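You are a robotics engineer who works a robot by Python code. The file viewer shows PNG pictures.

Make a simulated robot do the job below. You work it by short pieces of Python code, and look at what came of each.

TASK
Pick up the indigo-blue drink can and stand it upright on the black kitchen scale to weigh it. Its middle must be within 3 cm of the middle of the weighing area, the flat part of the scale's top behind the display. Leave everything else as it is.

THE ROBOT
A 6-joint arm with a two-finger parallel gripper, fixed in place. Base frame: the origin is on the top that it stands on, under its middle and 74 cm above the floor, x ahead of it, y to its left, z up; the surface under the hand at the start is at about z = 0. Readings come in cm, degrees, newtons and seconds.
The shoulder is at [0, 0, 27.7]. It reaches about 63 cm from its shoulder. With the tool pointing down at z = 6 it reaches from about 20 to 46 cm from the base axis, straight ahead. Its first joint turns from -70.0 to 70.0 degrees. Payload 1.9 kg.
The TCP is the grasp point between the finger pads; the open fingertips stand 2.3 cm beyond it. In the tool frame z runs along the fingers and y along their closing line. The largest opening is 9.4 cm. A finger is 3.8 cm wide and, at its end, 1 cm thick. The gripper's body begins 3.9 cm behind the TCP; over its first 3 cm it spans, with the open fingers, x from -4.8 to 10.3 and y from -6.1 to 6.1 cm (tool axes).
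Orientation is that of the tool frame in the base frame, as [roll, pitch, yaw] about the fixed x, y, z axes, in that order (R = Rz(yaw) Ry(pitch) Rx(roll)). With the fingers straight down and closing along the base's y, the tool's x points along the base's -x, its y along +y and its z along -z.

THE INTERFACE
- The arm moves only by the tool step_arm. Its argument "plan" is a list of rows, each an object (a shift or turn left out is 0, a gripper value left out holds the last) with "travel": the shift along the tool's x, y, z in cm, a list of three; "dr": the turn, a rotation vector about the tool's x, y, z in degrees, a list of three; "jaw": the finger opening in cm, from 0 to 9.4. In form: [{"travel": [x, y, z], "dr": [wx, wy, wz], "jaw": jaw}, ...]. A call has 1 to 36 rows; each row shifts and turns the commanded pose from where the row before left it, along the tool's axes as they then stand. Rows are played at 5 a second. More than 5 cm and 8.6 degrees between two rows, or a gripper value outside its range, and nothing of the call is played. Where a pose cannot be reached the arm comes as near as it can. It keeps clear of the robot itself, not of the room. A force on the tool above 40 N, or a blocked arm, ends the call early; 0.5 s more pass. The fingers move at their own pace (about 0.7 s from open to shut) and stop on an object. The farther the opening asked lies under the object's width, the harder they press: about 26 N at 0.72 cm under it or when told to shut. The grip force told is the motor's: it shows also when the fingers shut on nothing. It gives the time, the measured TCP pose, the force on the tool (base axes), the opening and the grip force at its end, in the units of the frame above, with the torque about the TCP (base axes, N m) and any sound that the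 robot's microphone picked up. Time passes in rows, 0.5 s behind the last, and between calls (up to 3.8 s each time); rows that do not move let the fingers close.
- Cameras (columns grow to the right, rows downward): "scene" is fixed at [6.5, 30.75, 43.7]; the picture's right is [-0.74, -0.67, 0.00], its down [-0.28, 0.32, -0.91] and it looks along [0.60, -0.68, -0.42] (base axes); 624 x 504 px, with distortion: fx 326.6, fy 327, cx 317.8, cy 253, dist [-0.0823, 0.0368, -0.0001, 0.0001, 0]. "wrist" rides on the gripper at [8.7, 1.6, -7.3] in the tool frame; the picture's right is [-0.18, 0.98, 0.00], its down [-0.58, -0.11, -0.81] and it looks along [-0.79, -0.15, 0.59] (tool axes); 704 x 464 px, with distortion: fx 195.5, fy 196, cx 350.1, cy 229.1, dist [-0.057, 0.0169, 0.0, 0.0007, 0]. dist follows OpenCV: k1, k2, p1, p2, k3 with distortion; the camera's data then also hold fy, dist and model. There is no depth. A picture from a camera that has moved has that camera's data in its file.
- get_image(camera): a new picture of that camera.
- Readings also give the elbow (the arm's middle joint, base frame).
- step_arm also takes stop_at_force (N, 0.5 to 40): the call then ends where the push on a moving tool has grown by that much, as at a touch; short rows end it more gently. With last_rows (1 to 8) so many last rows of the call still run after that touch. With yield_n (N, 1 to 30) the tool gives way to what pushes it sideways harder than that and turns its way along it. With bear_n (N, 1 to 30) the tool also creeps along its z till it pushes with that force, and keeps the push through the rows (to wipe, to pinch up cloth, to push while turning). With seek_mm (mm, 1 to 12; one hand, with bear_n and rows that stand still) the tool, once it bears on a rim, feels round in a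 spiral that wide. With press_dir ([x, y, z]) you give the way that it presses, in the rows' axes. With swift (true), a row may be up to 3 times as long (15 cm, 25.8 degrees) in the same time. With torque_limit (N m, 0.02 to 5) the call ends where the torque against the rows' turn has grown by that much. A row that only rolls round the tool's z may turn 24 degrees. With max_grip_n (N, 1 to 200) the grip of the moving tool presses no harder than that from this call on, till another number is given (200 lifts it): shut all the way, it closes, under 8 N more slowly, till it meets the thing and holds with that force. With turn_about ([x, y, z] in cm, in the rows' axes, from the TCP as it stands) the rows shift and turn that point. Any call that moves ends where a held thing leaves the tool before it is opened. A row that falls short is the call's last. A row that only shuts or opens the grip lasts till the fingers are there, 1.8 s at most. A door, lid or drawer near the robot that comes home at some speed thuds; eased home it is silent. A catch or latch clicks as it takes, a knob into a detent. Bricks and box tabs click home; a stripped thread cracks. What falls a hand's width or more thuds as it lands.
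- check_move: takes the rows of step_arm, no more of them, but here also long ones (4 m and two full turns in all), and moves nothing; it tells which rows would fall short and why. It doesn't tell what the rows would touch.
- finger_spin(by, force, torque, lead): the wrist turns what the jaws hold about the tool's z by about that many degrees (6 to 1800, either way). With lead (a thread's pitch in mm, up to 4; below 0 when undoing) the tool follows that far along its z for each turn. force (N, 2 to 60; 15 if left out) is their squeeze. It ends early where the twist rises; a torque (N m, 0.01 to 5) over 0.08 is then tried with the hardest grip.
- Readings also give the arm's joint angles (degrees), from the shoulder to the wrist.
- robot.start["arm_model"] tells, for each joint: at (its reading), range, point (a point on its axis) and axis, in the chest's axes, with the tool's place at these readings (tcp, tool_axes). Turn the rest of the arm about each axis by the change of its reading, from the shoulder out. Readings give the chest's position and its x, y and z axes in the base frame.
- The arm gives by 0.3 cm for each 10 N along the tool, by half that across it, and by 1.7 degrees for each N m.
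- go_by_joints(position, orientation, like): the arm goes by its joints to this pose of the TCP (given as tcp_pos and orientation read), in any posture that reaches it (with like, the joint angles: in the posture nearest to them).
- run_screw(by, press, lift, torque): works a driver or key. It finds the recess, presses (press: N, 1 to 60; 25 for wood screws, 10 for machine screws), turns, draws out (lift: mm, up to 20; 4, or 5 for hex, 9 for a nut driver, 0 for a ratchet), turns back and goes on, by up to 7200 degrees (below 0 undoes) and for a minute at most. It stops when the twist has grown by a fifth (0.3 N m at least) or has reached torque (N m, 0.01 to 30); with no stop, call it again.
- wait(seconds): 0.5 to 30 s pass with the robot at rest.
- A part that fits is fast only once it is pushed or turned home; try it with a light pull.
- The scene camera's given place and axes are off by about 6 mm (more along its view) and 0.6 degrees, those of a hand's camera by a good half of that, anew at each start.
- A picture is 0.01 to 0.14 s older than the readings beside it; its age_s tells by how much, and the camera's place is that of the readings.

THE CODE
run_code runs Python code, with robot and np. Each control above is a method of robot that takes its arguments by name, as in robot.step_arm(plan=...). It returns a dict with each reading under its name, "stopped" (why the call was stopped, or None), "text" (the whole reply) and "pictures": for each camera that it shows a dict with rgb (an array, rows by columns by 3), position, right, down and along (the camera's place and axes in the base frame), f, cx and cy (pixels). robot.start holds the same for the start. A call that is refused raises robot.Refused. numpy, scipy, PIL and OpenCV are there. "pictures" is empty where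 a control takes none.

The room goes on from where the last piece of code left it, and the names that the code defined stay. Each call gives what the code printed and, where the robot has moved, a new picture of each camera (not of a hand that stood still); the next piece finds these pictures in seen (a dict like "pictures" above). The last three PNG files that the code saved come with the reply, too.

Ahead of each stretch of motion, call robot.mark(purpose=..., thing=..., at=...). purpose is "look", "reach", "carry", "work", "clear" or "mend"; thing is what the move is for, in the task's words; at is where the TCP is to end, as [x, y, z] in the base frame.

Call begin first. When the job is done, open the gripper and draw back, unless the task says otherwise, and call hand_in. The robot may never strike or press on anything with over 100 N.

Request:
begin()

```text
The code runs in /workdir/runs/start0.
time_s: 0.0
tcp_pos: [25.72, 20.64, 32.95]
orientation: [179.9, -0.1, 179.9]
ft_force: [-0.2, -0.3, 0.5]
torque: [-0.01, -0.03, -0.02]
finger_gap: 9.39
grasp_force: 0.1
joint angles: [-38.7, 23.7, 0.0, 74.9, -29.7, 97.7, 8.9]
elbow: [9.79, 7.95, 50.1]
chest position: [0.02, 0.07, 27.62]
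chest axes: [[1.0, 0.0, 0.0], [0.0, 1.0, 0.0], [0.0, 0.0, 1.0]]
at 0 s; pictures: scene, wrist
```

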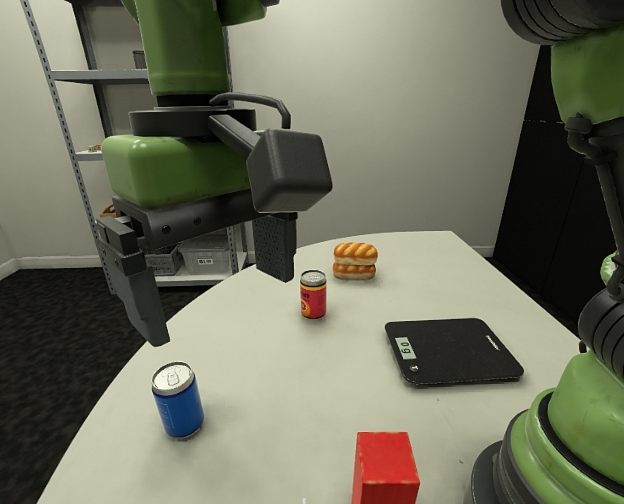

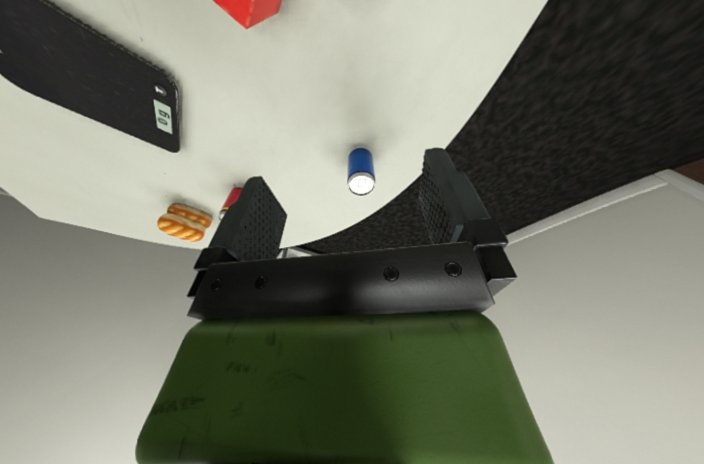

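```python
import cv2
from PIL import Image
print({k:(v if k not in('pictures',) else None) for k,v in robot.start.items()})
P=robot.start['pictures']
for k,p in P.items():
    print(k,{a:b for a,b in p.items() if a!='rgb'})
def up(p,box,s,name):
    x0,y0,x1,y1=box
    im=Image.fromarray(p['rgb'].astype(np.uint8)).crop(box).resize(((x1-x0)*s,(y1-y0)*s),Image.BICUBIC)
    im.save(name)
up(P['scene'],(130,345,230,455),8,'a.png')
up(P['scene'],(370,300,540,400),6,'b.png')
up(P['wrist'],(330,135,400,205),10,'c.png')
```

```text
{'stopped': None, 'text': 'time_s: 0.0\ntcp_pos: [25.72, 20.64, 32.95]\norientation: [179.9, -0.1, 179.9]\nft_force: [-0.2, -0.3, 0.5]\ntorque: [-0.01, -0.03, -0.02]\nfinger_gap: 9.39\ngrasp_force: 0.1\njoint angles: [-38.7, 23.7, 0.0, 74.9, -29.7, 97.7, 8.9]\nelbow: [9.79, 7.95, 50.1]\nchest position: [0.02, 0.07, 27.62]\nchest axes: [[1.0, 0.0, 0.0], [0.0, 1.0, 0.0], [0.0, 0.0, 1.0]]', 'time_s': 0.0, 'tcp_pos': [25.72, 20.64, 32.95], 'orientation': [179.9, -0.1, 179.9], 'ft_force': [-0.2, -0.3, 0.5], 'torque': [-0.01, -0.03, -0.02], 'finger_gap': 9.39, 'grasp_force': 0.1, 'joint angles': [-38.7, 23.7, 0.0, 74.9, -29.7, 97.7, 8.9], 'elbow': [9.79, 7.95, 50.1], 'chest position': [0.02, 0.07, 27.62], 'chest axes': [[1.0, 0.0, 0.0], [0.0, 1.0, 0.0], [0.0, 0.0, 1.0]], 'pictures': None, 'arm_model': {'at': [-38.68, 23.71, 0.0, 74.85, -29.71, 97.74, 8.92], 'range': [[-68.0, 68.0], [-84.0, 118.0], [0.0, 0.0], [2.0, 147.0], [-164.0, 164.0], [-164.0, 164.0], [-172.0, 172.0]], 'point': [[0.0, 0.0, -10.7], [0.0, 0.0, 0.0], [2.43, 1.94, 7.08], [9.83, 7.87, 22.61], [15.11, 12.1, 24.05], [25.74, 20.6, 22.0], [25.73, 20.61, 16.0]], 'axis': [[0.0, 0.0, -1.0], [-0.6249, 0.7807, 0.0], [0.0, 0.0, 0.0], [-0.6249, 0.7807, 0.0], [0.772, 0.618, -0.149], [-0.1338, 0.8563,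 -0.4989], [-0.0008, 0.0014, -1.0]], 'slides': [False, False, False, False, False, False, False], 'tcp': [25.72, 20.62, 5.3], 'tool_axes': [[-1.0, 0.0009, 0.0008], [0.0009, 1.0, 0.0014], [-0.0008, 0.0014, -1.0]]}}
scene {'position': array([ 6.5 , 30.75, 43.7 ]), 'right': array([-0.745, -0.667,  0.   ]), 'down': array([-0.2824,  0.3154, -0.906 ]), 'along': array([ 0.6043, -0.675 , -0.4234]), 'f': 326.6, 'cx': 317.8, 'cy': 253.0, 'fy': 327.0, 'dist': array([-0.0823,  0.0368, -0.0001,  0.0001,  0.    ]), 'model': 'radial', 'age_s': 0.056}
wrist {'position': array([17.11, 22.26, 40.06]), 'right': array([0.1849, 0.9827, 0.0011]), 'down': array([ 0.5822, -0.1104,  0.8055]), 'along': array([ 0.7917, -0.1483, -0.5926]), 'f': 195.5, 'cx': 350.1, 'cy': 229.1, 'fy': 196.0, 'dist': array([-0.057 ,  0.0169,  0.    ,  0.0007,  0.    ]), 'model': 'radial', 'age_s': 0.042}
at 0 s; pictures: a.png, b.png, c.png
```

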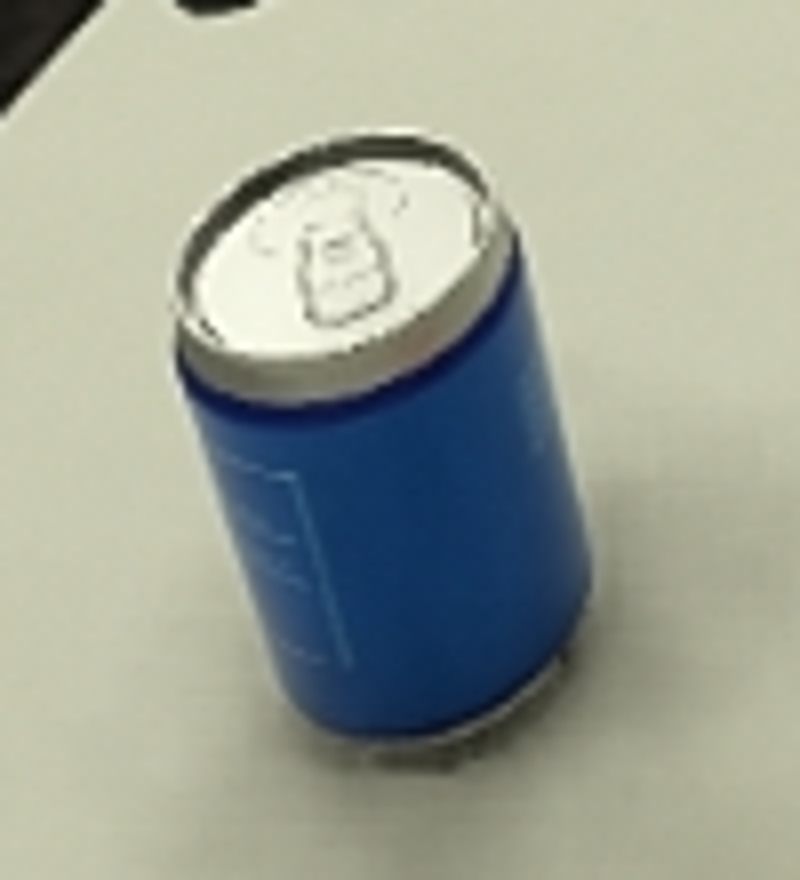

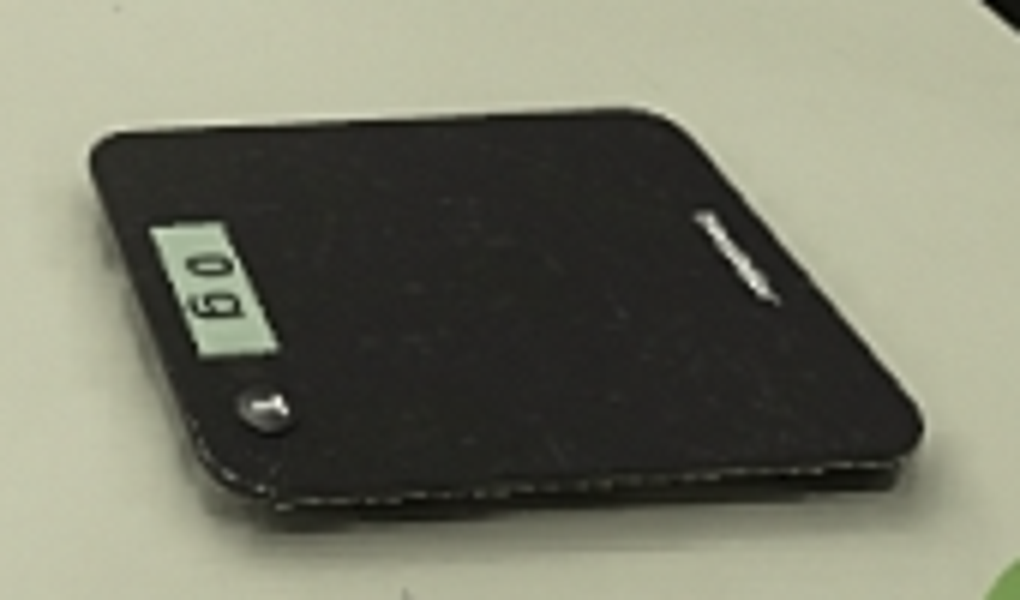

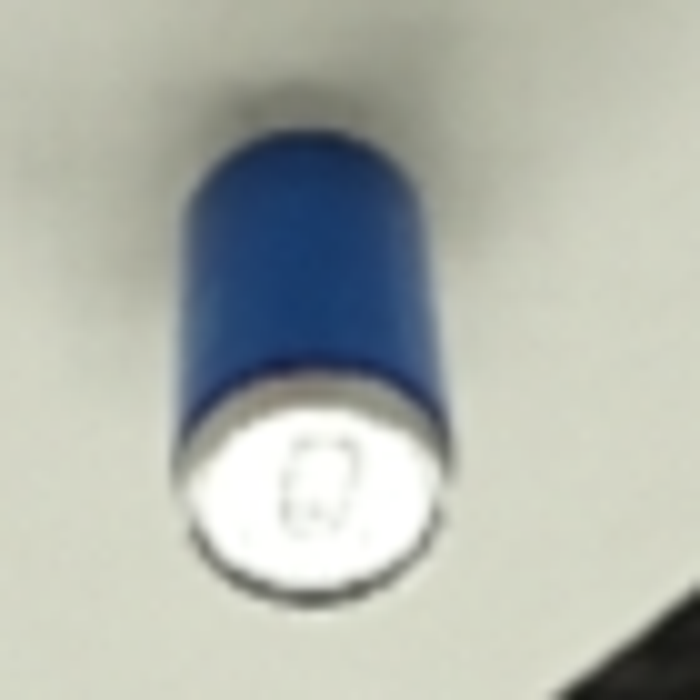

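```python
def K(p): return np.array([[p['f'],0,p['cx']],[0,p['fy'],p['cy']],[0,0,1]])
def Rc(p): return np.stack([p['right'],p['down'],p['along']],1)
def ray(p,u,v):
    n=cv2.undistortPointsIter(np.array([[[u,v]]],float),K(p),np.array(p['dist'],float),None,None,(3,100,1e-9))[0,0]
    d=Rc(p)@np.array([n[0],n[1],1]); return np.array(p['position'],float),d/np.linalg.norm(d)
def onz(p,u,v,z):
    o,d=ray(p,u,v); return o+d*(z-o[2])/d[2]
def proj(p,X):
    X=np.atleast_2d(X).astype(float)
    c=(X-p['position'])@Rc(p)
    return cv2.projectPoints(c,np.zeros(3),np.zeros(3),K(p),np.array(p['dist'],float))[0][:,0]
def tri(*obs):
    A=np.zeros((3,3));b=np.zeros(3);rs=[ray(*o) for o in obs]
    for o,d in rs:
        M=np.eye(3)-np.outer(d,d);A+=M;b+=M@o
    X=np.linalg.solve(A,b)
    return X.round(2),[round(float(np.linalg.norm(np.cross(X-o,d))),2) for o,d in rs]
S,W=P['scene'],P['wrist']
print('can top',tri((S,172,374.9),(W,361,184.8)))
up(W,(0,0,200,170),5,'a.png')
up(S,(340,420,440,504),7,'b.png')
up(W,(140,160,300,260),6,'c.png')
```

```text
can top (array([43.72, 19.61,  9.38]), [0.09, 0.09])
at 0 s; pictures: a.png, b.png, c.png
```

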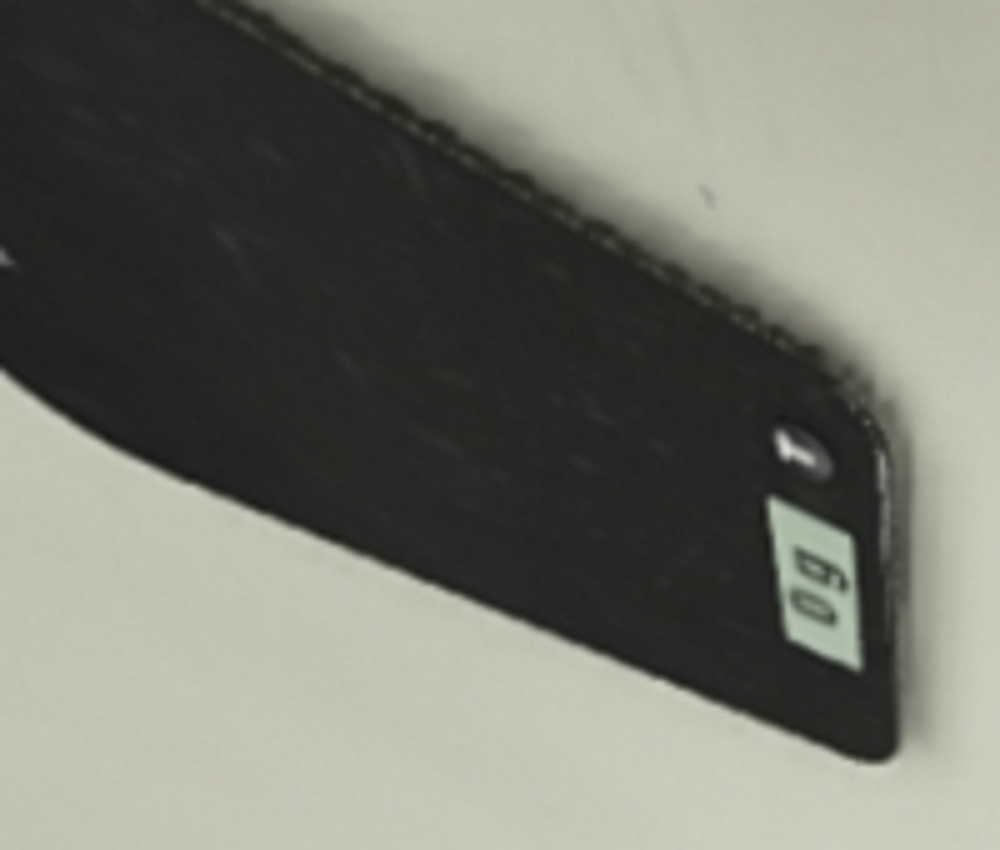

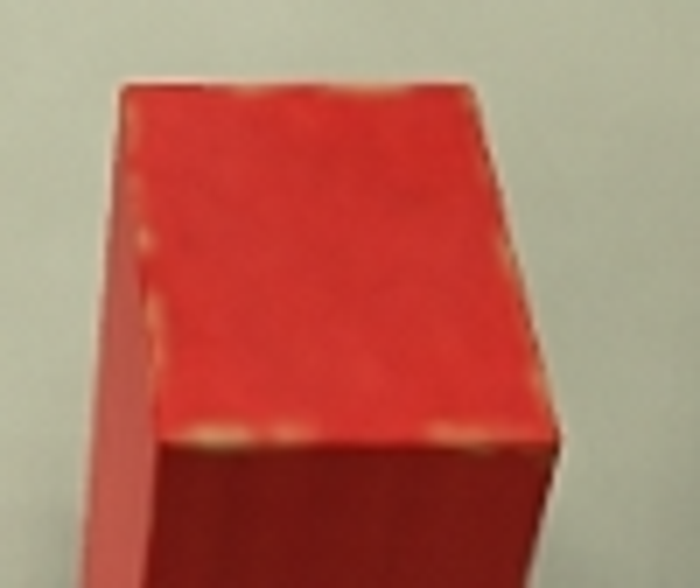

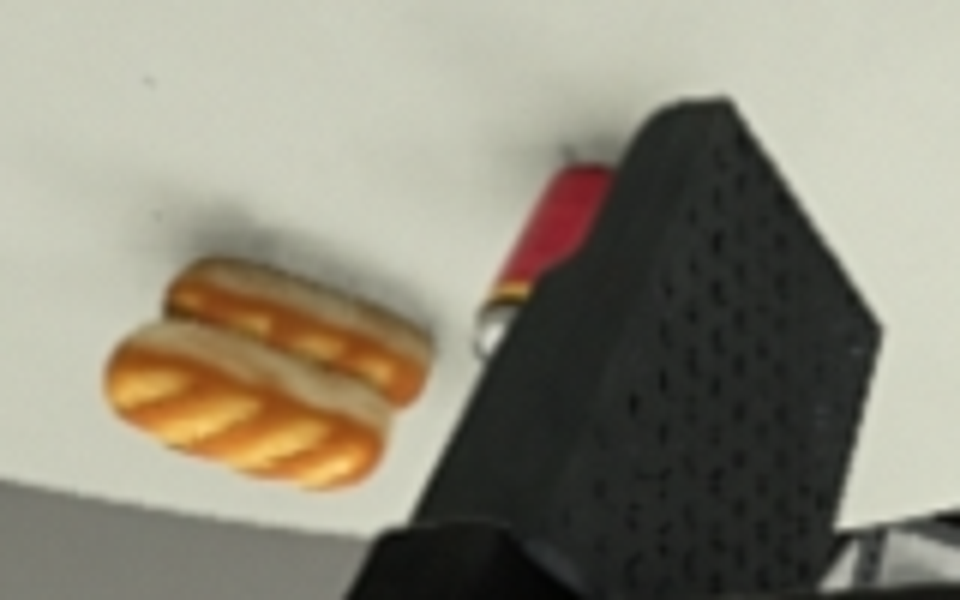

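```python
s=lambda x,y:(S,370+x/6-.5,300+y/6-.5)
w=lambda x,y:(W,x/5-.5,y/5-.5)
for a,b in [((150,228),(862,671)),((223,222),(787,638)),((279,350),(768,496)),((200,356),(852,535)),((265,410),(802,450))]:
    print(tri(s(*a),w(*b)))
def ortho(p,z,xr,yr,sc,name):
    xs=np.arange(xr[1],xr[0],-1/sc); ys=np.arange(yr[1],yr[0],-1/sc)
    X,Y=np.meshgrid(xs,ys,indexing='ij')
    uv=proj(p,np.stack([X.ravel(),Y.ravel(),np.full(X.size,z)],1)).reshape(*X.shape,2).astype(np.float32)
    im=cv2.remap(p['rgb'].astype(np.uint8),uv[...,0],uv[...,1],cv2.INTER_CUBIC)
    for x in range(int(np.ceil(xr[0]/5))*5,xr[1],5):
        r=int((xr[1]-x)*sc);cv2.line(im,(0,r),(im.shape[1],r),(0,160,255),1);cv2.putText(im,f'x{x}',(2,r-2),0,.45,(255,0,0))
    for y in range(int(np.ceil(yr[0]/5))*5,yr[1],5):
        c=int((yr[1]-y)*sc);cv2.line(im,(c,0),(c,im.shape[0]),(0,160,255),1);cv2.putText(im,f'y{y}',(c+2,12),0,.45,(255,0,0))
    Image.fromarray(im).save(name)
ortho(S,2,(0,45),(-40,5),18,'a.png')
ortho(W,2,(0,45),(-40,5),18,'b.png')
def circ(c,r,z):
    t=np.linspace(0,2*np.pi,80);return np.stack([c[0]+r*np.cos(t),c[1]+r*np.sin(t),np.full(80,z)],1)
def overlay(p,box,sc,curves):
    x0,y0,x1,y1=box
    im=np.array(Image.fromarray(p['rgb'].astype(np.uint8)).crop(box).resize(((x1-x0)*sc,(y1-y0)*sc),Image.BICUBIC))
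    for c in curves:
        uv=(proj(p,c)+.5-[x0,y0])*sc
        cv2.polylines(im,[uv.astype(np.int32)],False,(255,0,0),1)
    return im
c=[43.72,19.61]
cv=[circ(c,2.4,9.38),circ(c,2.65,8.4),circ(c,2.65,.7),circ(c,2.1,0)]
a=overlay(S,(130,345,230,455),6,cv);b=overlay(W,(330,137,396,203),10,cv)
Image.fromarray(np.hstack([a,b])).save('c.png')
print('red can base',onz(S,313.5,313,0))
for z in (5,8,10,12,15): print(z,[onz(S,340+x/7,420+y/7,z).round(1) for x,y in [(122,88),(472,86),(560,440),(160,442)]], onz(W,247,28,z).round(1))
print(onz(W,279,11,0))
```

```text
(array([ 29.61, -18.25,   0.62]), [0.02, 0.02])
(array([ 27.76, -19.81,   0.88]), [0.04, 0.04])
(array([ 23.45, -15.37,   0.99]), [0.02, 0.02])
(array([ 25.07, -13.29,   1.23]), [0.01, 0.01])
(array([ 22.49, -12.52,   1.25]), [0.01, 0.01])
red can base [ 48.13150502 -14.28656011   0.        ]
5 [array([21.1,  6.7,  5. ]), array([16.2,  2.3,  5. ]), array([12.1,  7.2,  5. ]), array([16.9, 11.5,  5. ])] [18.6  8.5  5. ]
8 [array([20. ,  8.5,  8. ]), array([15.5,  4.6,  8. ]), array([11.6,  9. ,  8. ]), array([16.1, 12.9,  8. ])] [18.5  9.7  8. ]
10 [array([19.3,  9.8, 10. ]), array([15.,  6., 10.]), array([11.3, 10.2, 10. ]), array([15.6, 13.9, 10. ])] [18.4 10.4 10. ]
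12 [array([18.5, 11. , 12. ]), array([14.5,  7.5, 12. ]), array([11.1, 11.4, 12. ]), array([15. , 14.9, 12. ])] [18.3 11.2 12. ]
15 [array([17.4, 12.9, 15. ]), array([13.7,  9.7, 15. ]), array([10.6, 13.3, 15. ]), array([14.2, 16.4, 15. ])] [18.2 12.4 15. ]
[18.16134894 11.92839209  0.        ]
at 0 s; pictures: a.png, b.png, c.png
```

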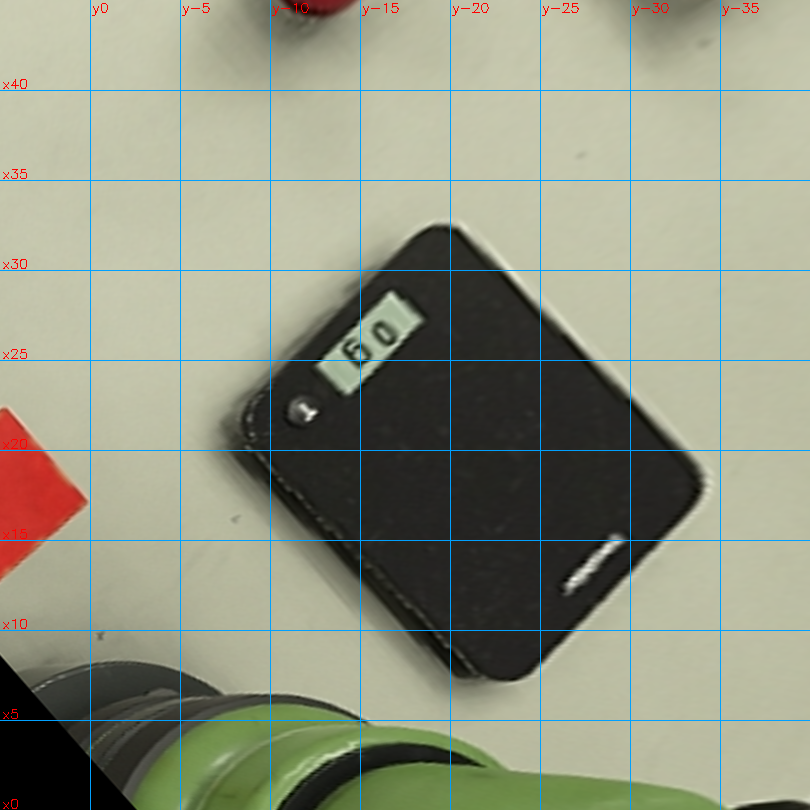

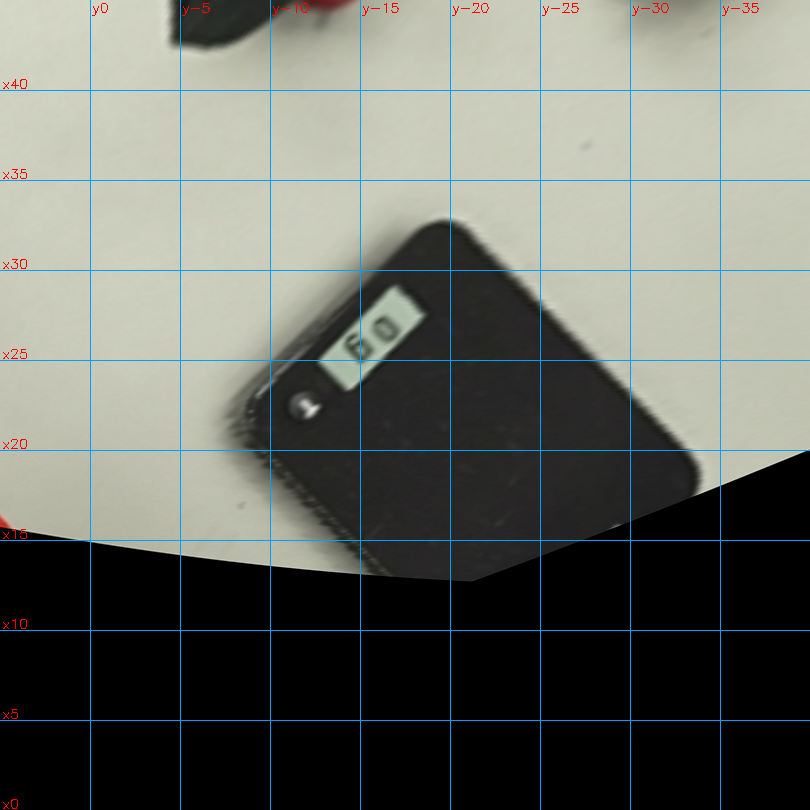

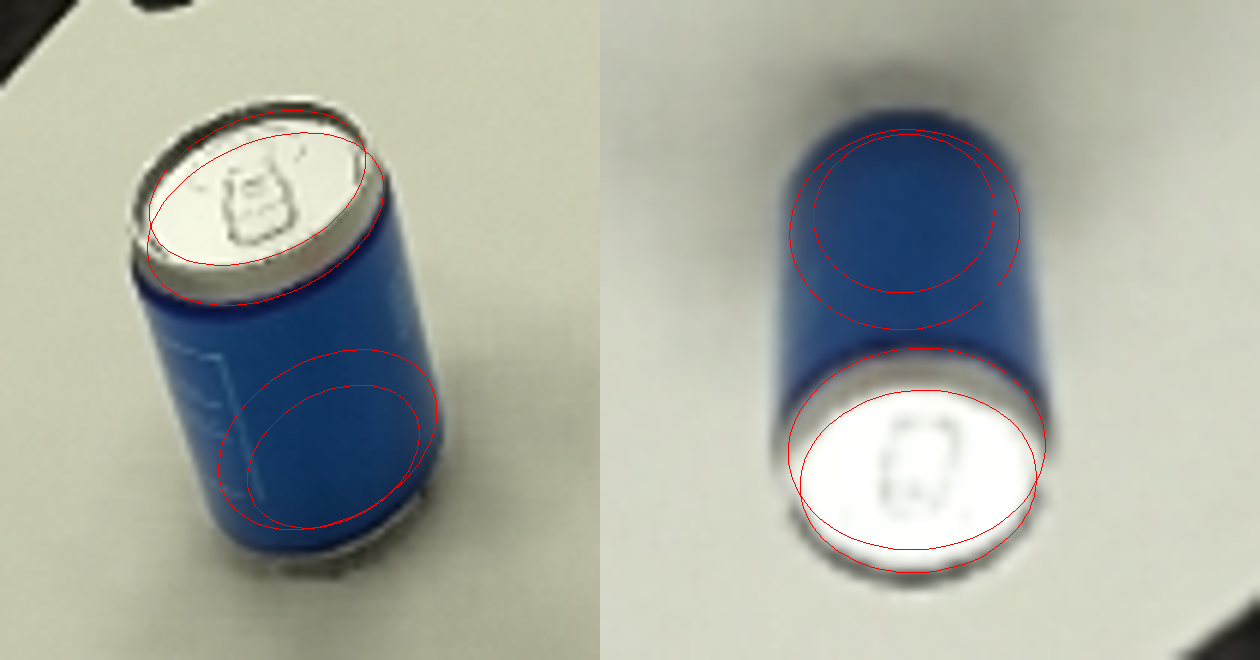

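```python
from scipy.spatial.transform import Rotation as Rot, Slerp
R0=np.diag([-1.,1,-1])
def RT(yaw,tilt): return Rot.from_euler('z',yaw,degrees=True).as_matrix()@Rot.from_euler('y',-tilt,degrees=True).as_matrix()@R0
def pose(r): return np.array(r['tcp_pos'],float),Rot.from_euler('xyz',r['orientation'],degrees=True).as_matrix()
def rows(p,R,path,jaws=None):
    out=[]
    for i,(q,Q) in enumerate(path):
        d={'travel':(R.T@(q-p)).tolist(),'dr':Rot.from_matrix(R.T@Q).as_rotvec(degrees=True).tolist()}
        if jaws is not None: d['jaw']=float(jaws[i] if hasattr(jaws,'__len__') else jaws)
        out.append(d);p,R=q,Q
    return out
def ease(n):
    t=np.arange(1,n+1)/n;return t*t*(3-2*t)
def bez(pts,t):
    pts=[np.array(a,float) for a in pts]
    while len(pts)>1: pts=[a+(b-a)*t for a,b in zip(pts[:-1],pts[1:])]
    return pts[0]
def seg(pts,Ra,Rb,n):
    sl=Slerp([0,1],Rot.from_matrix([Ra,Rb]))
    return [(bez(pts,t),sl(min(t,1)).as_matrix()) for t in ease(n)]
p0,Rs=pose(robot.start)
for tilt in (5,10,15,20):
    Rg=RT(24.7,tilt);g=np.array([43.2,19.8,7.7]);pre=g-8*Rg[:,2]
    Rp=RT(-50,tilt);t=np.array([18.6,-22.5,9.5])
    path=[(pre,Rg),(g,Rg),(g+[0,0,5],Rg),(t+[0,0,5],Rp),(t,Rp),(t-12*Rp[:,2],Rp)]
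    print(tilt,robot.check_move(plan=rows(p0,Rs,path))['text'])
c=[43.05,19.9]
cv=[circ(c,2.6,10.15),circ(c,2.85,8.9),circ(c,2.85,.7),circ(c,2.4,0)]
a=overlay(S,(130,345,230,455),6,cv);b=overlay(W,(330,137,396,203),10,cv)
Image.fromarray(np.hstack([a,b])).save('c.png')
```

```text
5 every row is in reach
10 every row is in reach
15 every row is in reach
20 would fall short: row 4, 5, 6 (row 4: joint 4 at its end (1 is at the shoulder); short by 6.5 cm and 9.0 degrees; another posture of the arm reaches the last pose)
at 0 s; pictures: scene, wrist, c.png
```

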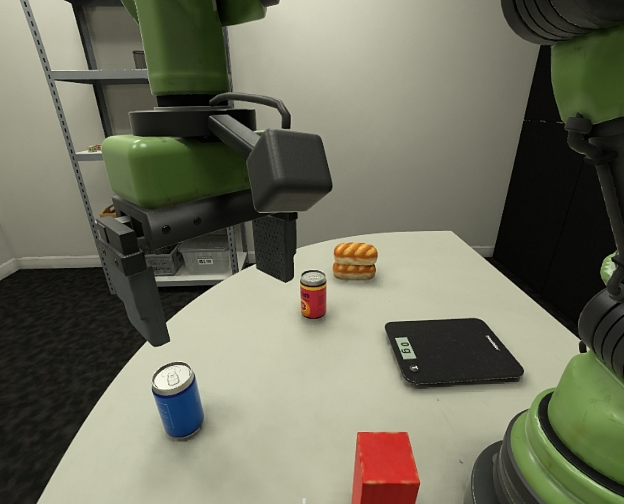

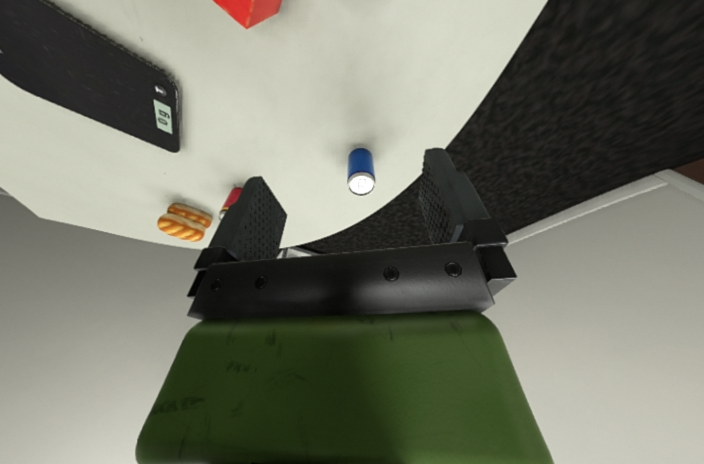

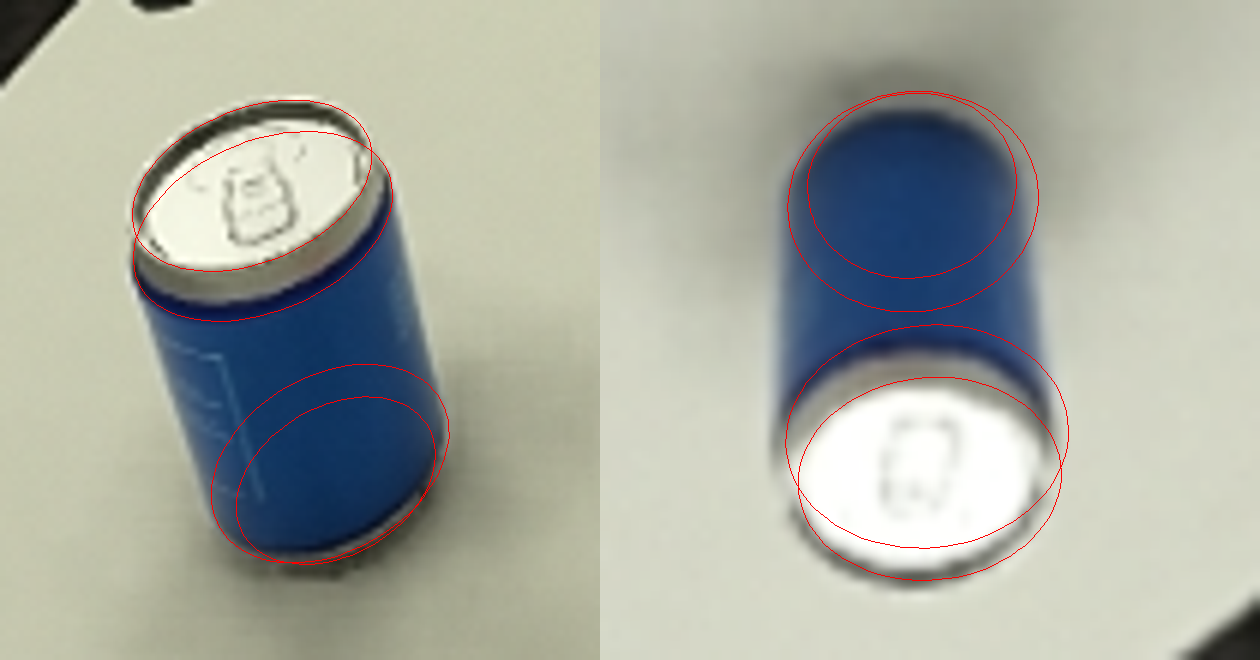

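```python
Rg=RT(24.7,10);g=np.array([43.2,19.8,7.6]);pre=g-7.5*Rg[:,2]
path=seg([p0,pre-11*Rg[:,2],pre],Rs,Rg,12)
pl=rows(p0,Rs,path,9.4)
ck=robot.check_move(plan=pl)['text'];print(ck,max(np.linalg.norm(r['travel']) for r in pl))
if ck.startswith('every'):
    robot.mark(purpose='reach',thing='indigo-blue drink can',at=g.tolist())
    r=robot.step_arm(plan=pl);print(r['text'])
```

```text
every row is in reach 3.141072721082135
time_s: 3.0
tcp_pos: [42.04, 19.22, 15.16]
orientation: [-179.9, 9.9, -155.1]
ft_force: [-0.1, 0.7, 0.6]
torque: [0.03, 0.0, -0.01]
finger_gap: 9.39
grasp_force: 0.0
joint angles: [-24.6, 62.1, 0.0, 52.2, -17.9, 65.4, -17.9]
elbow: [21.72, 10.07, 37.65]
joints allow a turn about the tool's z of: [190.0, -150.0]
chest position: [0.02, 0.07, 27.62]
chest axes: [[1.0, 0.0, 0.0], [0.0, 1.0, 0.0], [0.0, 0.0, 1.0]]
at 3 s; pictures: scene, wrist
```

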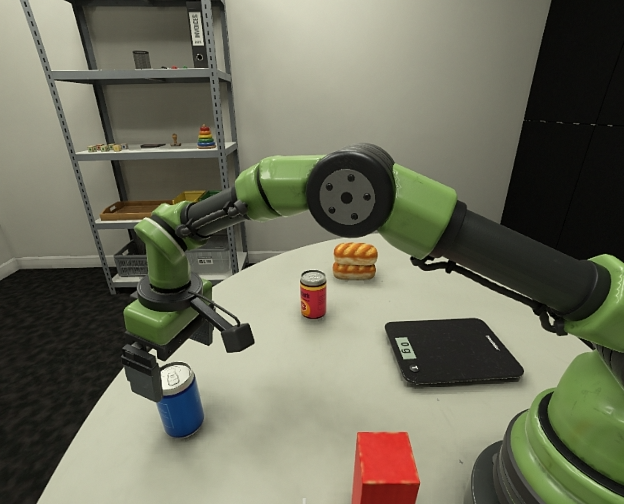

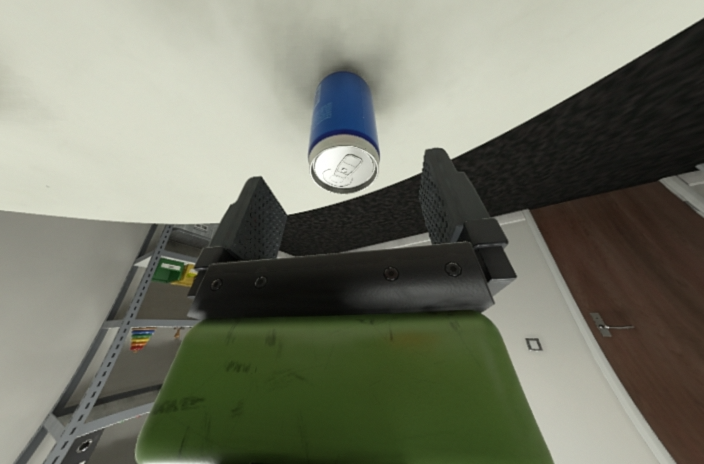

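```python
W2=seen['wrist'];S2=seen['scene']
Image.fromarray(overlay(W2,(285,55,405,205),7,cv)).save('a.png')
up(W2,(295,125,395,205),10,'b.png')
```

```text
at 3 s; pictures: a.png, b.png
```

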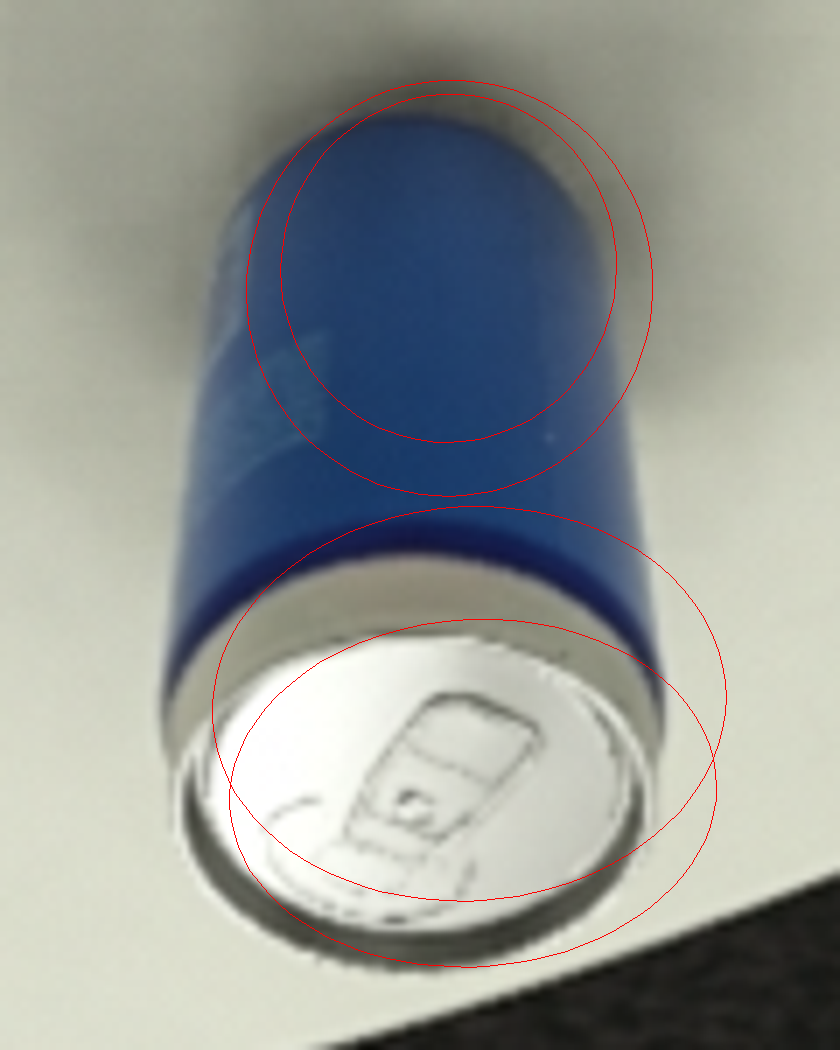

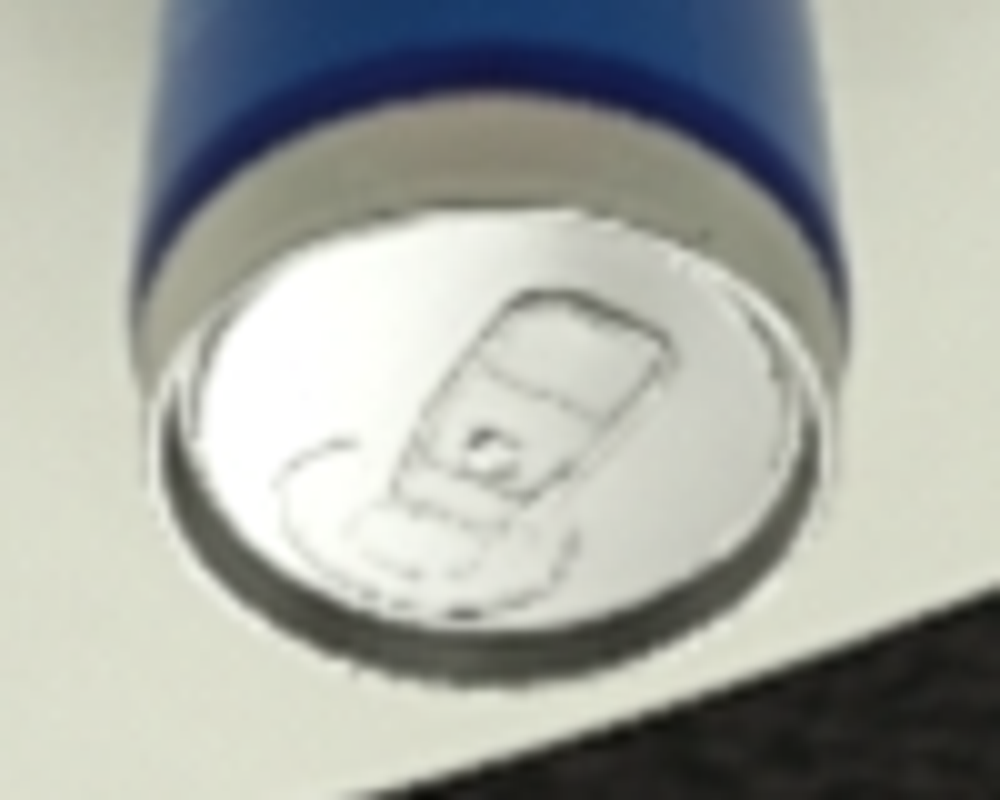

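```python
from scipy.optimize import least_squares
rim=[(295+x/10-.5,125+y/10-.5) for x,y in [(145,445),(835,450),(490,205),(490,692),(260,262),(720,272),(225,590),(750,595)]]
for z in (9.4,9.8,10.2,10.6):
    q=np.array([onz(W2,u,v,z)[:2] for u,v in rim])
    f=least_squares(lambda a:np.linalg.norm(q-a[:2],axis=1)-a[2],[43,20,2.6]);print(z,f.x.round(2),np.abs(f.fun).max().round(2), onz(W,361,184.8,z).round(2),onz(S,172,374.9,z).round(2))
p1,R1=pose(r)
tips=[np.array([p1+R1@np.array([x,sy*4.7,z]) for x,z in [(1.9,-2),(1.9,2.3),(-1.9,2.3),(-1.9,-2)]]) for sy in(-1,1)]
Image.fromarray(overlay(W2,(190,120,520,280),4,tips)).save('a.png')
```

```text
9.4 [44.09 19.49  2.75] 0.08 [43.61 19.56  9.4 ] [43.81 19.65  9.4 ]
9.8 [43.67 19.39  2.65] 0.08 [43.27 19.59  9.8 ] [43.38 19.78  9.8 ]
10.2 [43.25 19.28  2.55] 0.08 [42.92 19.63 10.2 ] [42.94 19.91 10.2 ]
10.6 [42.83 19.18  2.45] 0.07 [42.58 19.66 10.6 ] [42.51 20.04 10.6 ]
at 3 s; pictures: a.png
```

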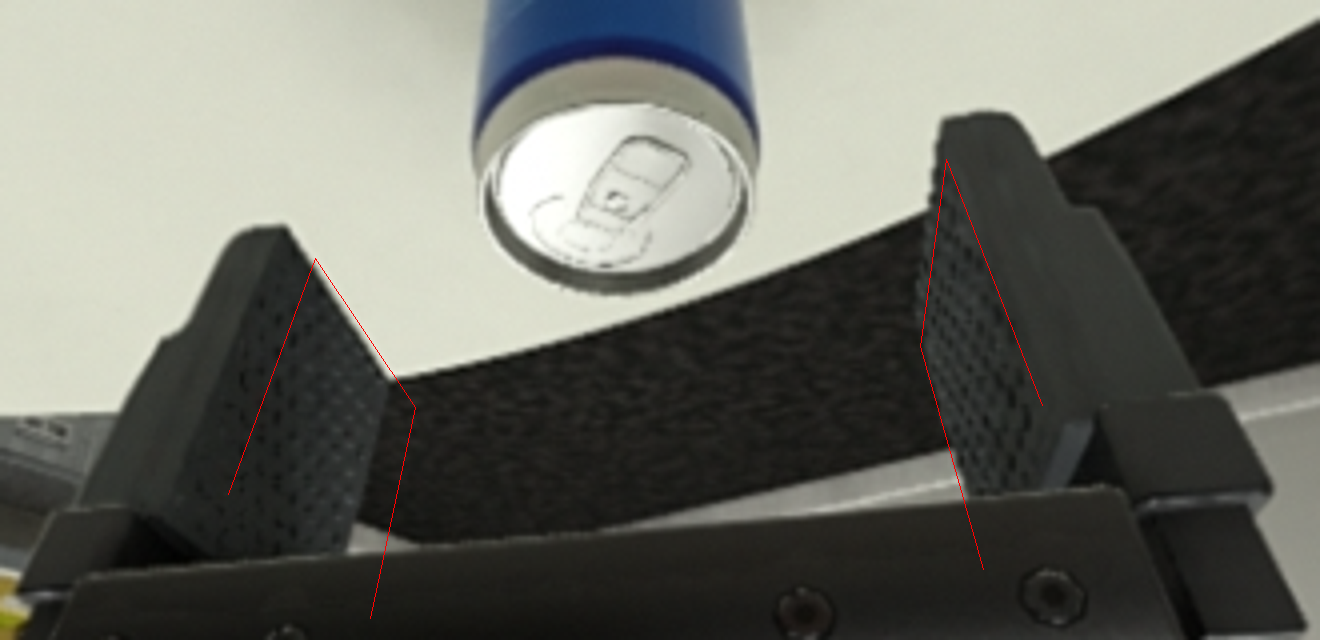

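```python
def adj(p,a):
    q=dict(p);R=Rc(p);q['position']=p['position']+R@a[:3]
    R2=R@Rot.from_rotvec(a[3:],degrees=True).as_matrix();q['right'],q['down'],q['along']=R2.T;return q
tipT=np.array([[1.9,-4.7,2.3],[-1.9,-4.7,2.3],[1.9,4.7,2.3],[-1.9,4.7,2.3]])
tipuv=np.array([[287,226],[392,380],[943,117],[915,312]])/4+[189.5,119.5]
disp=[((150,228),(862,671)),((223,222),(787,638)),((279,350),(768,496)),((200,356),(852,535)),((265,410),(802,450))]
def res(a):
    aw,as_=a[:6],a[6:12];cx,cy,h,rr,zs=a[12:17]
    Wa,W2a,Sa=adj(W,aw),adj(W2,aw),adj(S,as_)
    o=[aw/.35,as_/[.6,.6,1,.6,.6,.6]]
    o.append((proj(W2a,p1+tipT@R1.T)-tipuv).ravel()/2.5)
    q=np.array([onz(W2a,u,v,h)[:2] for u,v in rim]);o.append((np.linalg.norm(q-[cx,cy],axis=1)-rr)/.1)
    o.append((proj(Wa,[cx,cy,h])[0]-[361,184.8])/.8);o.append((proj(Sa,[cx,cy,h])[0]-[172,374.9])/.8)
    uv=proj(Sa,circ([cx,cy],rr,h));o.append([(np.ptp(uv[:,0])-(500-172)/8)/.7])
    uv=proj(Sa,circ([cx,cy],rr*.92,0));o.append([(uv[:,1].max()-(344.5+768/8))/1.5])
    for A,B in disp:
        o.append((onz(Sa,*s(*A)[1:],zs)-onz(Wa,*w(*B)[1:],zs))[:2]/.2)
    o.append([(zs-1.8)/.8])
    return np.concatenate(o)
f=least_squares(res,[0]*12+[43.2,19.6,10.2,2.6,1.8]);print(f.x.round(2),f.cost)
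aw,as_=f.x[:6],f.x[6:12]
ortho(adj(S,as_),f.x[16],(0,45),(-40,5),18,'a.png')
```

```text
[ 2.300e-01  3.900e-01  3.000e-01 -3.300e-01  4.000e-02 -0.000e+00
 -3.800e-01 -9.000e-02  6.600e-01  2.900e-01 -1.600e-01  2.600e-01
  4.397e+01  1.971e+01  1.021e+01  2.640e+00  1.950e+00] 4.875539242871869
at 3 s; pictures: a.png
```

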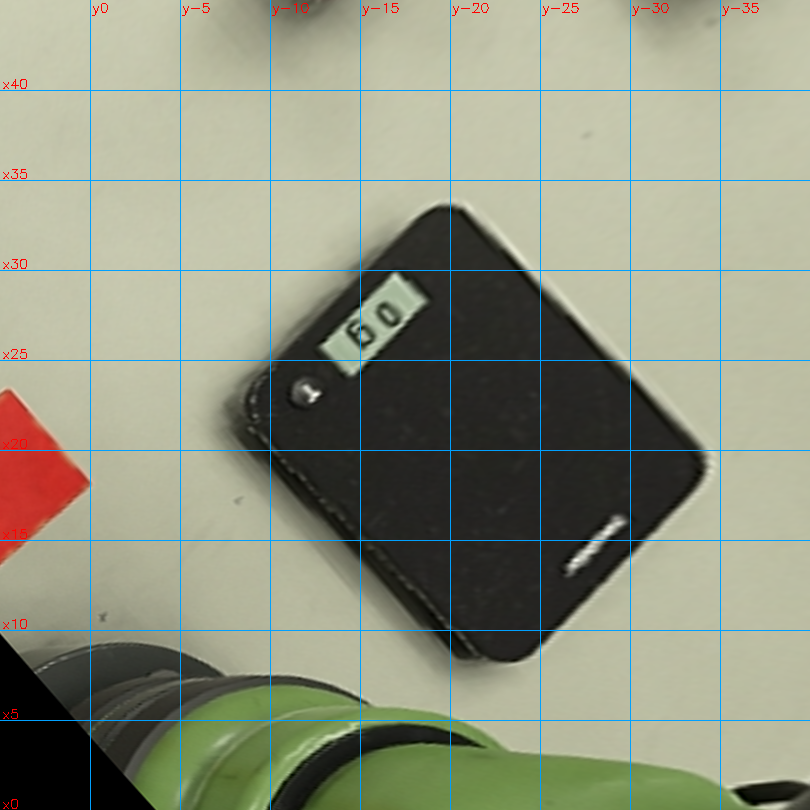

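```python
g=np.array([43.75,19.62,7.6])
path=seg([pre,g],Rg,Rg,7)
pl=rows(pre,Rg,path,9.4)+[{'jaw':9.4},{'jaw':0}]
ck=robot.check_move(plan=pl)['text'];print(ck)
if ck.startswith('every'):
    robot.mark(purpose='reach',thing='indigo-blue drink can',at=g.tolist())
    r=robot.step_arm(plan=pl,max_grip_n=20);print(r['text'])
```

```text
every row is in reach
time_s: 6.6
tcp_pos: [43.8, 19.48, 7.6]
orientation: [-179.8, 9.9, -155.0]
ft_force: [0.3, -0.4, 0.1]
mean force: [0.1, 0.09, 0.11]
torque: [0.0, 0.01, -0.02]
finger_gap: 5.74
grasp_force: 18.3
joint angles: [-24.1, 78.7, 0.0, 36.0, -17.7, 65.0, -18.5]
elbow: [23.41, 10.35, 30.08]
joints allow a turn about the tool's z of: [190.0, -150.0]
chest position: [0.02, 0.07, 27.62]
chest axes: [[1.0, 0.0, 0.0], [0.0, 1.0, 0.0], [0.0, 0.0, 1.0]]
at 7 s; pictures: scene, wrist
```

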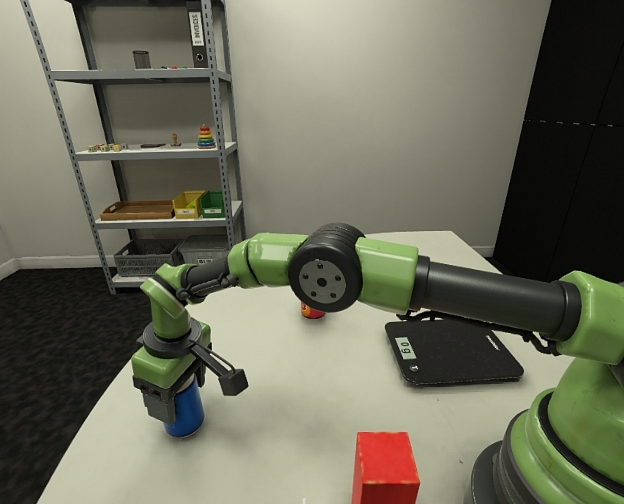

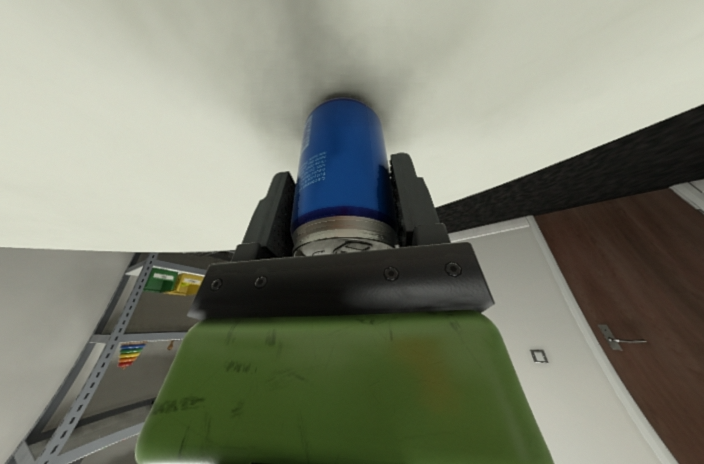

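```python
Wg=seen['wrist']
t=np.array([19.4,-23.0,11.4])
pts=[g,g+[-1,-.5,11],np.array([42,0,16]),np.array([27,-18,16]),t+[0,0,7],t]
ts=np.linspace(0,1,400);B=np.array([bez(pts,u) for u in ts]);L=np.r_[0,np.cumsum(np.linalg.norm(np.diff(B,axis=0),axis=1))]
a0=np.degrees(np.arctan2(g[1],g[0]))
path=[]
for e in ease(27):
    q=bez(pts,np.interp(e*L[-1],L,ts));path.append((q,RT(24.7+np.degrees(np.arctan2(q[1],q[0]))-a0,10)))
print(np.array([q for q,_ in path]).round(1))
pl=rows(g,Rg,path)
print(max(np.linalg.norm(x['travel']) for x in pl),max(np.linalg.norm(x['dr']) for x in pl))
ck=robot.check_move(plan=pl)['text'];print(ck)
if ck.startswith('every'):
    robot.mark(purpose='carry',thing='indigo-blue drink can',at=[19.4,-23.0,9.6])
    r=robot.step_arm(plan=pl);print(r['text']);pc,Rcmd=path[-1]
```

```text
[[ 43.7  19.6   7.8]
 [ 43.7  19.5   8.5]
 [ 43.6  19.3   9.5]
 [ 43.4  18.7  10.7]
 [ 43.1  17.6  12. ]
 [ 42.7  16.   13.2]
 [ 42.2  14.   14.1]
 [ 41.5  11.7  14.8]
 [ 40.7   9.2  15.3]
 [ 39.7   6.5  15.6]
 [ 38.5   3.8  15.9]
 [ 37.3   1.1  16.1]
 [ 35.9  -1.7  16.2]
 [ 34.4  -4.4  16.3]
 [ 32.8  -7.1  16.4]
 [ 31.2  -9.6  16.4]
 [ 29.5 -12.   16.4]
 [ 27.8 -14.3  16.3]
 [ 26.1 -16.4  16.2]
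 [ 24.5 -18.3  16. ]
 [ 22.9 -19.9  15.7]
 [ 21.5 -21.2  15.2]
 [ 20.4 -22.2  14.3]
 [ 19.7 -22.8  13.3]
 [ 19.5 -23.   12.3]
 [ 19.4 -23.   11.6]
 [ 19.4 -23.   11.4]]
3.1063971492290676 5.069514730194159
every row is in reach
time_s: 9.1
tcp_pos: [41.26, 10.65, 15.08]
orientation: [179.9, 10.2, -164.8]
ft_force: [0.0, 0.2, -0.3]
torque: [0.0, -0.03, 0.01]
finger_gap: 2.27
grasp_force: 0.0
joint angles: [-14.5, 52.5, 0.0, 73.7, -13.2, 51.0, -14.3]
elbow: [21.24, 5.51, 41.22]
joints allow a turn about the tool's z of: [180.0, -150.0]
chest position: [0.02, 0.07, 27.62]
chest axes: [[1.0, 0.0, 0.0], [0.0, 1.0, 0.0], [0.0, 0.0, 1.0]]
stopped in row 9: the held thing left the tool; the commanded pose is now the measured one
at 9 s; pictures: scene, wrist
```

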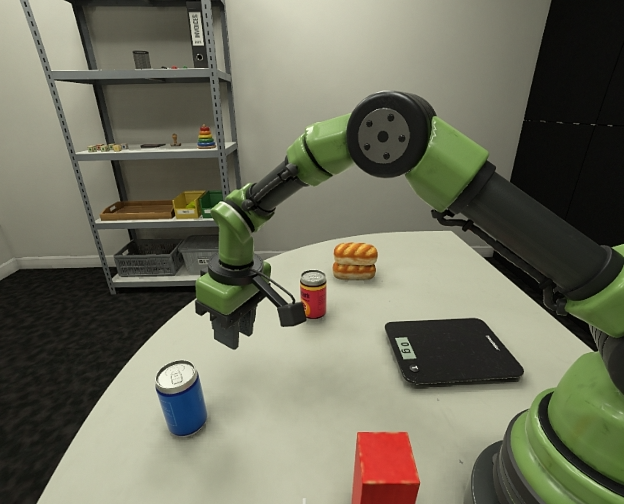

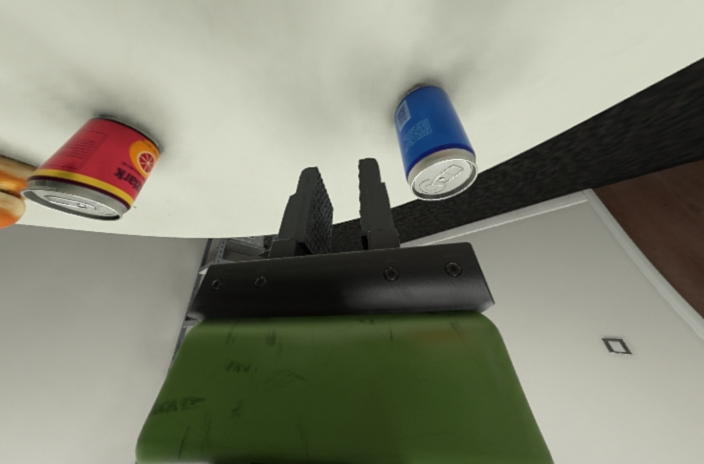

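```python
print({k:v for k,v in r.items() if k not in('pictures','text')})
W3=seen['wrist'];S3=seen['scene']
up(W3,(380,70,500,210),7,'a.png')
up(S3,(130,345,230,455),8,'b.png')
c=[43.8,19.5]
cv=[circ(c,2.64,10.2),circ(c,2.9,8.9),circ(c,2.9,.7),circ(c,2.4,0)]
Image.fromarray(overlay(adj(Wg,aw),(230,80,460,280),5,cv)).save('c.png')
```

```text
{'stopped': 'stopped in row 9: the held thing left the tool; the commanded pose is now the measured one', 'time_s': 9.1, 'tcp_pos': [41.26, 10.65, 15.08], 'orientation': [179.9, 10.2, -164.8], 'ft_force': [0.0, 0.2, -0.3], 'torque': [0.0, -0.03, 0.01], 'finger_gap': 2.27, 'grasp_force': 0.0, 'joint angles': [-14.5, 52.5, 0.0, 73.7, -13.2, 51.0, -14.3], 'elbow': [21.24, 5.51, 41.22], "joints allow a turn about the tool's z of": [180.0, -150.0], 'chest position': [0.02, 0.07, 27.62], 'chest axes': [[1.0, 0.0, 0.0], [0.0, 1.0, 0.0], [0.0, 0.0, 1.0]], 'stopped in row 9': 'the held thing left the tool; the commanded pose is now the measured one'}
at 9 s; pictures: a.png, b.png, c.png
```

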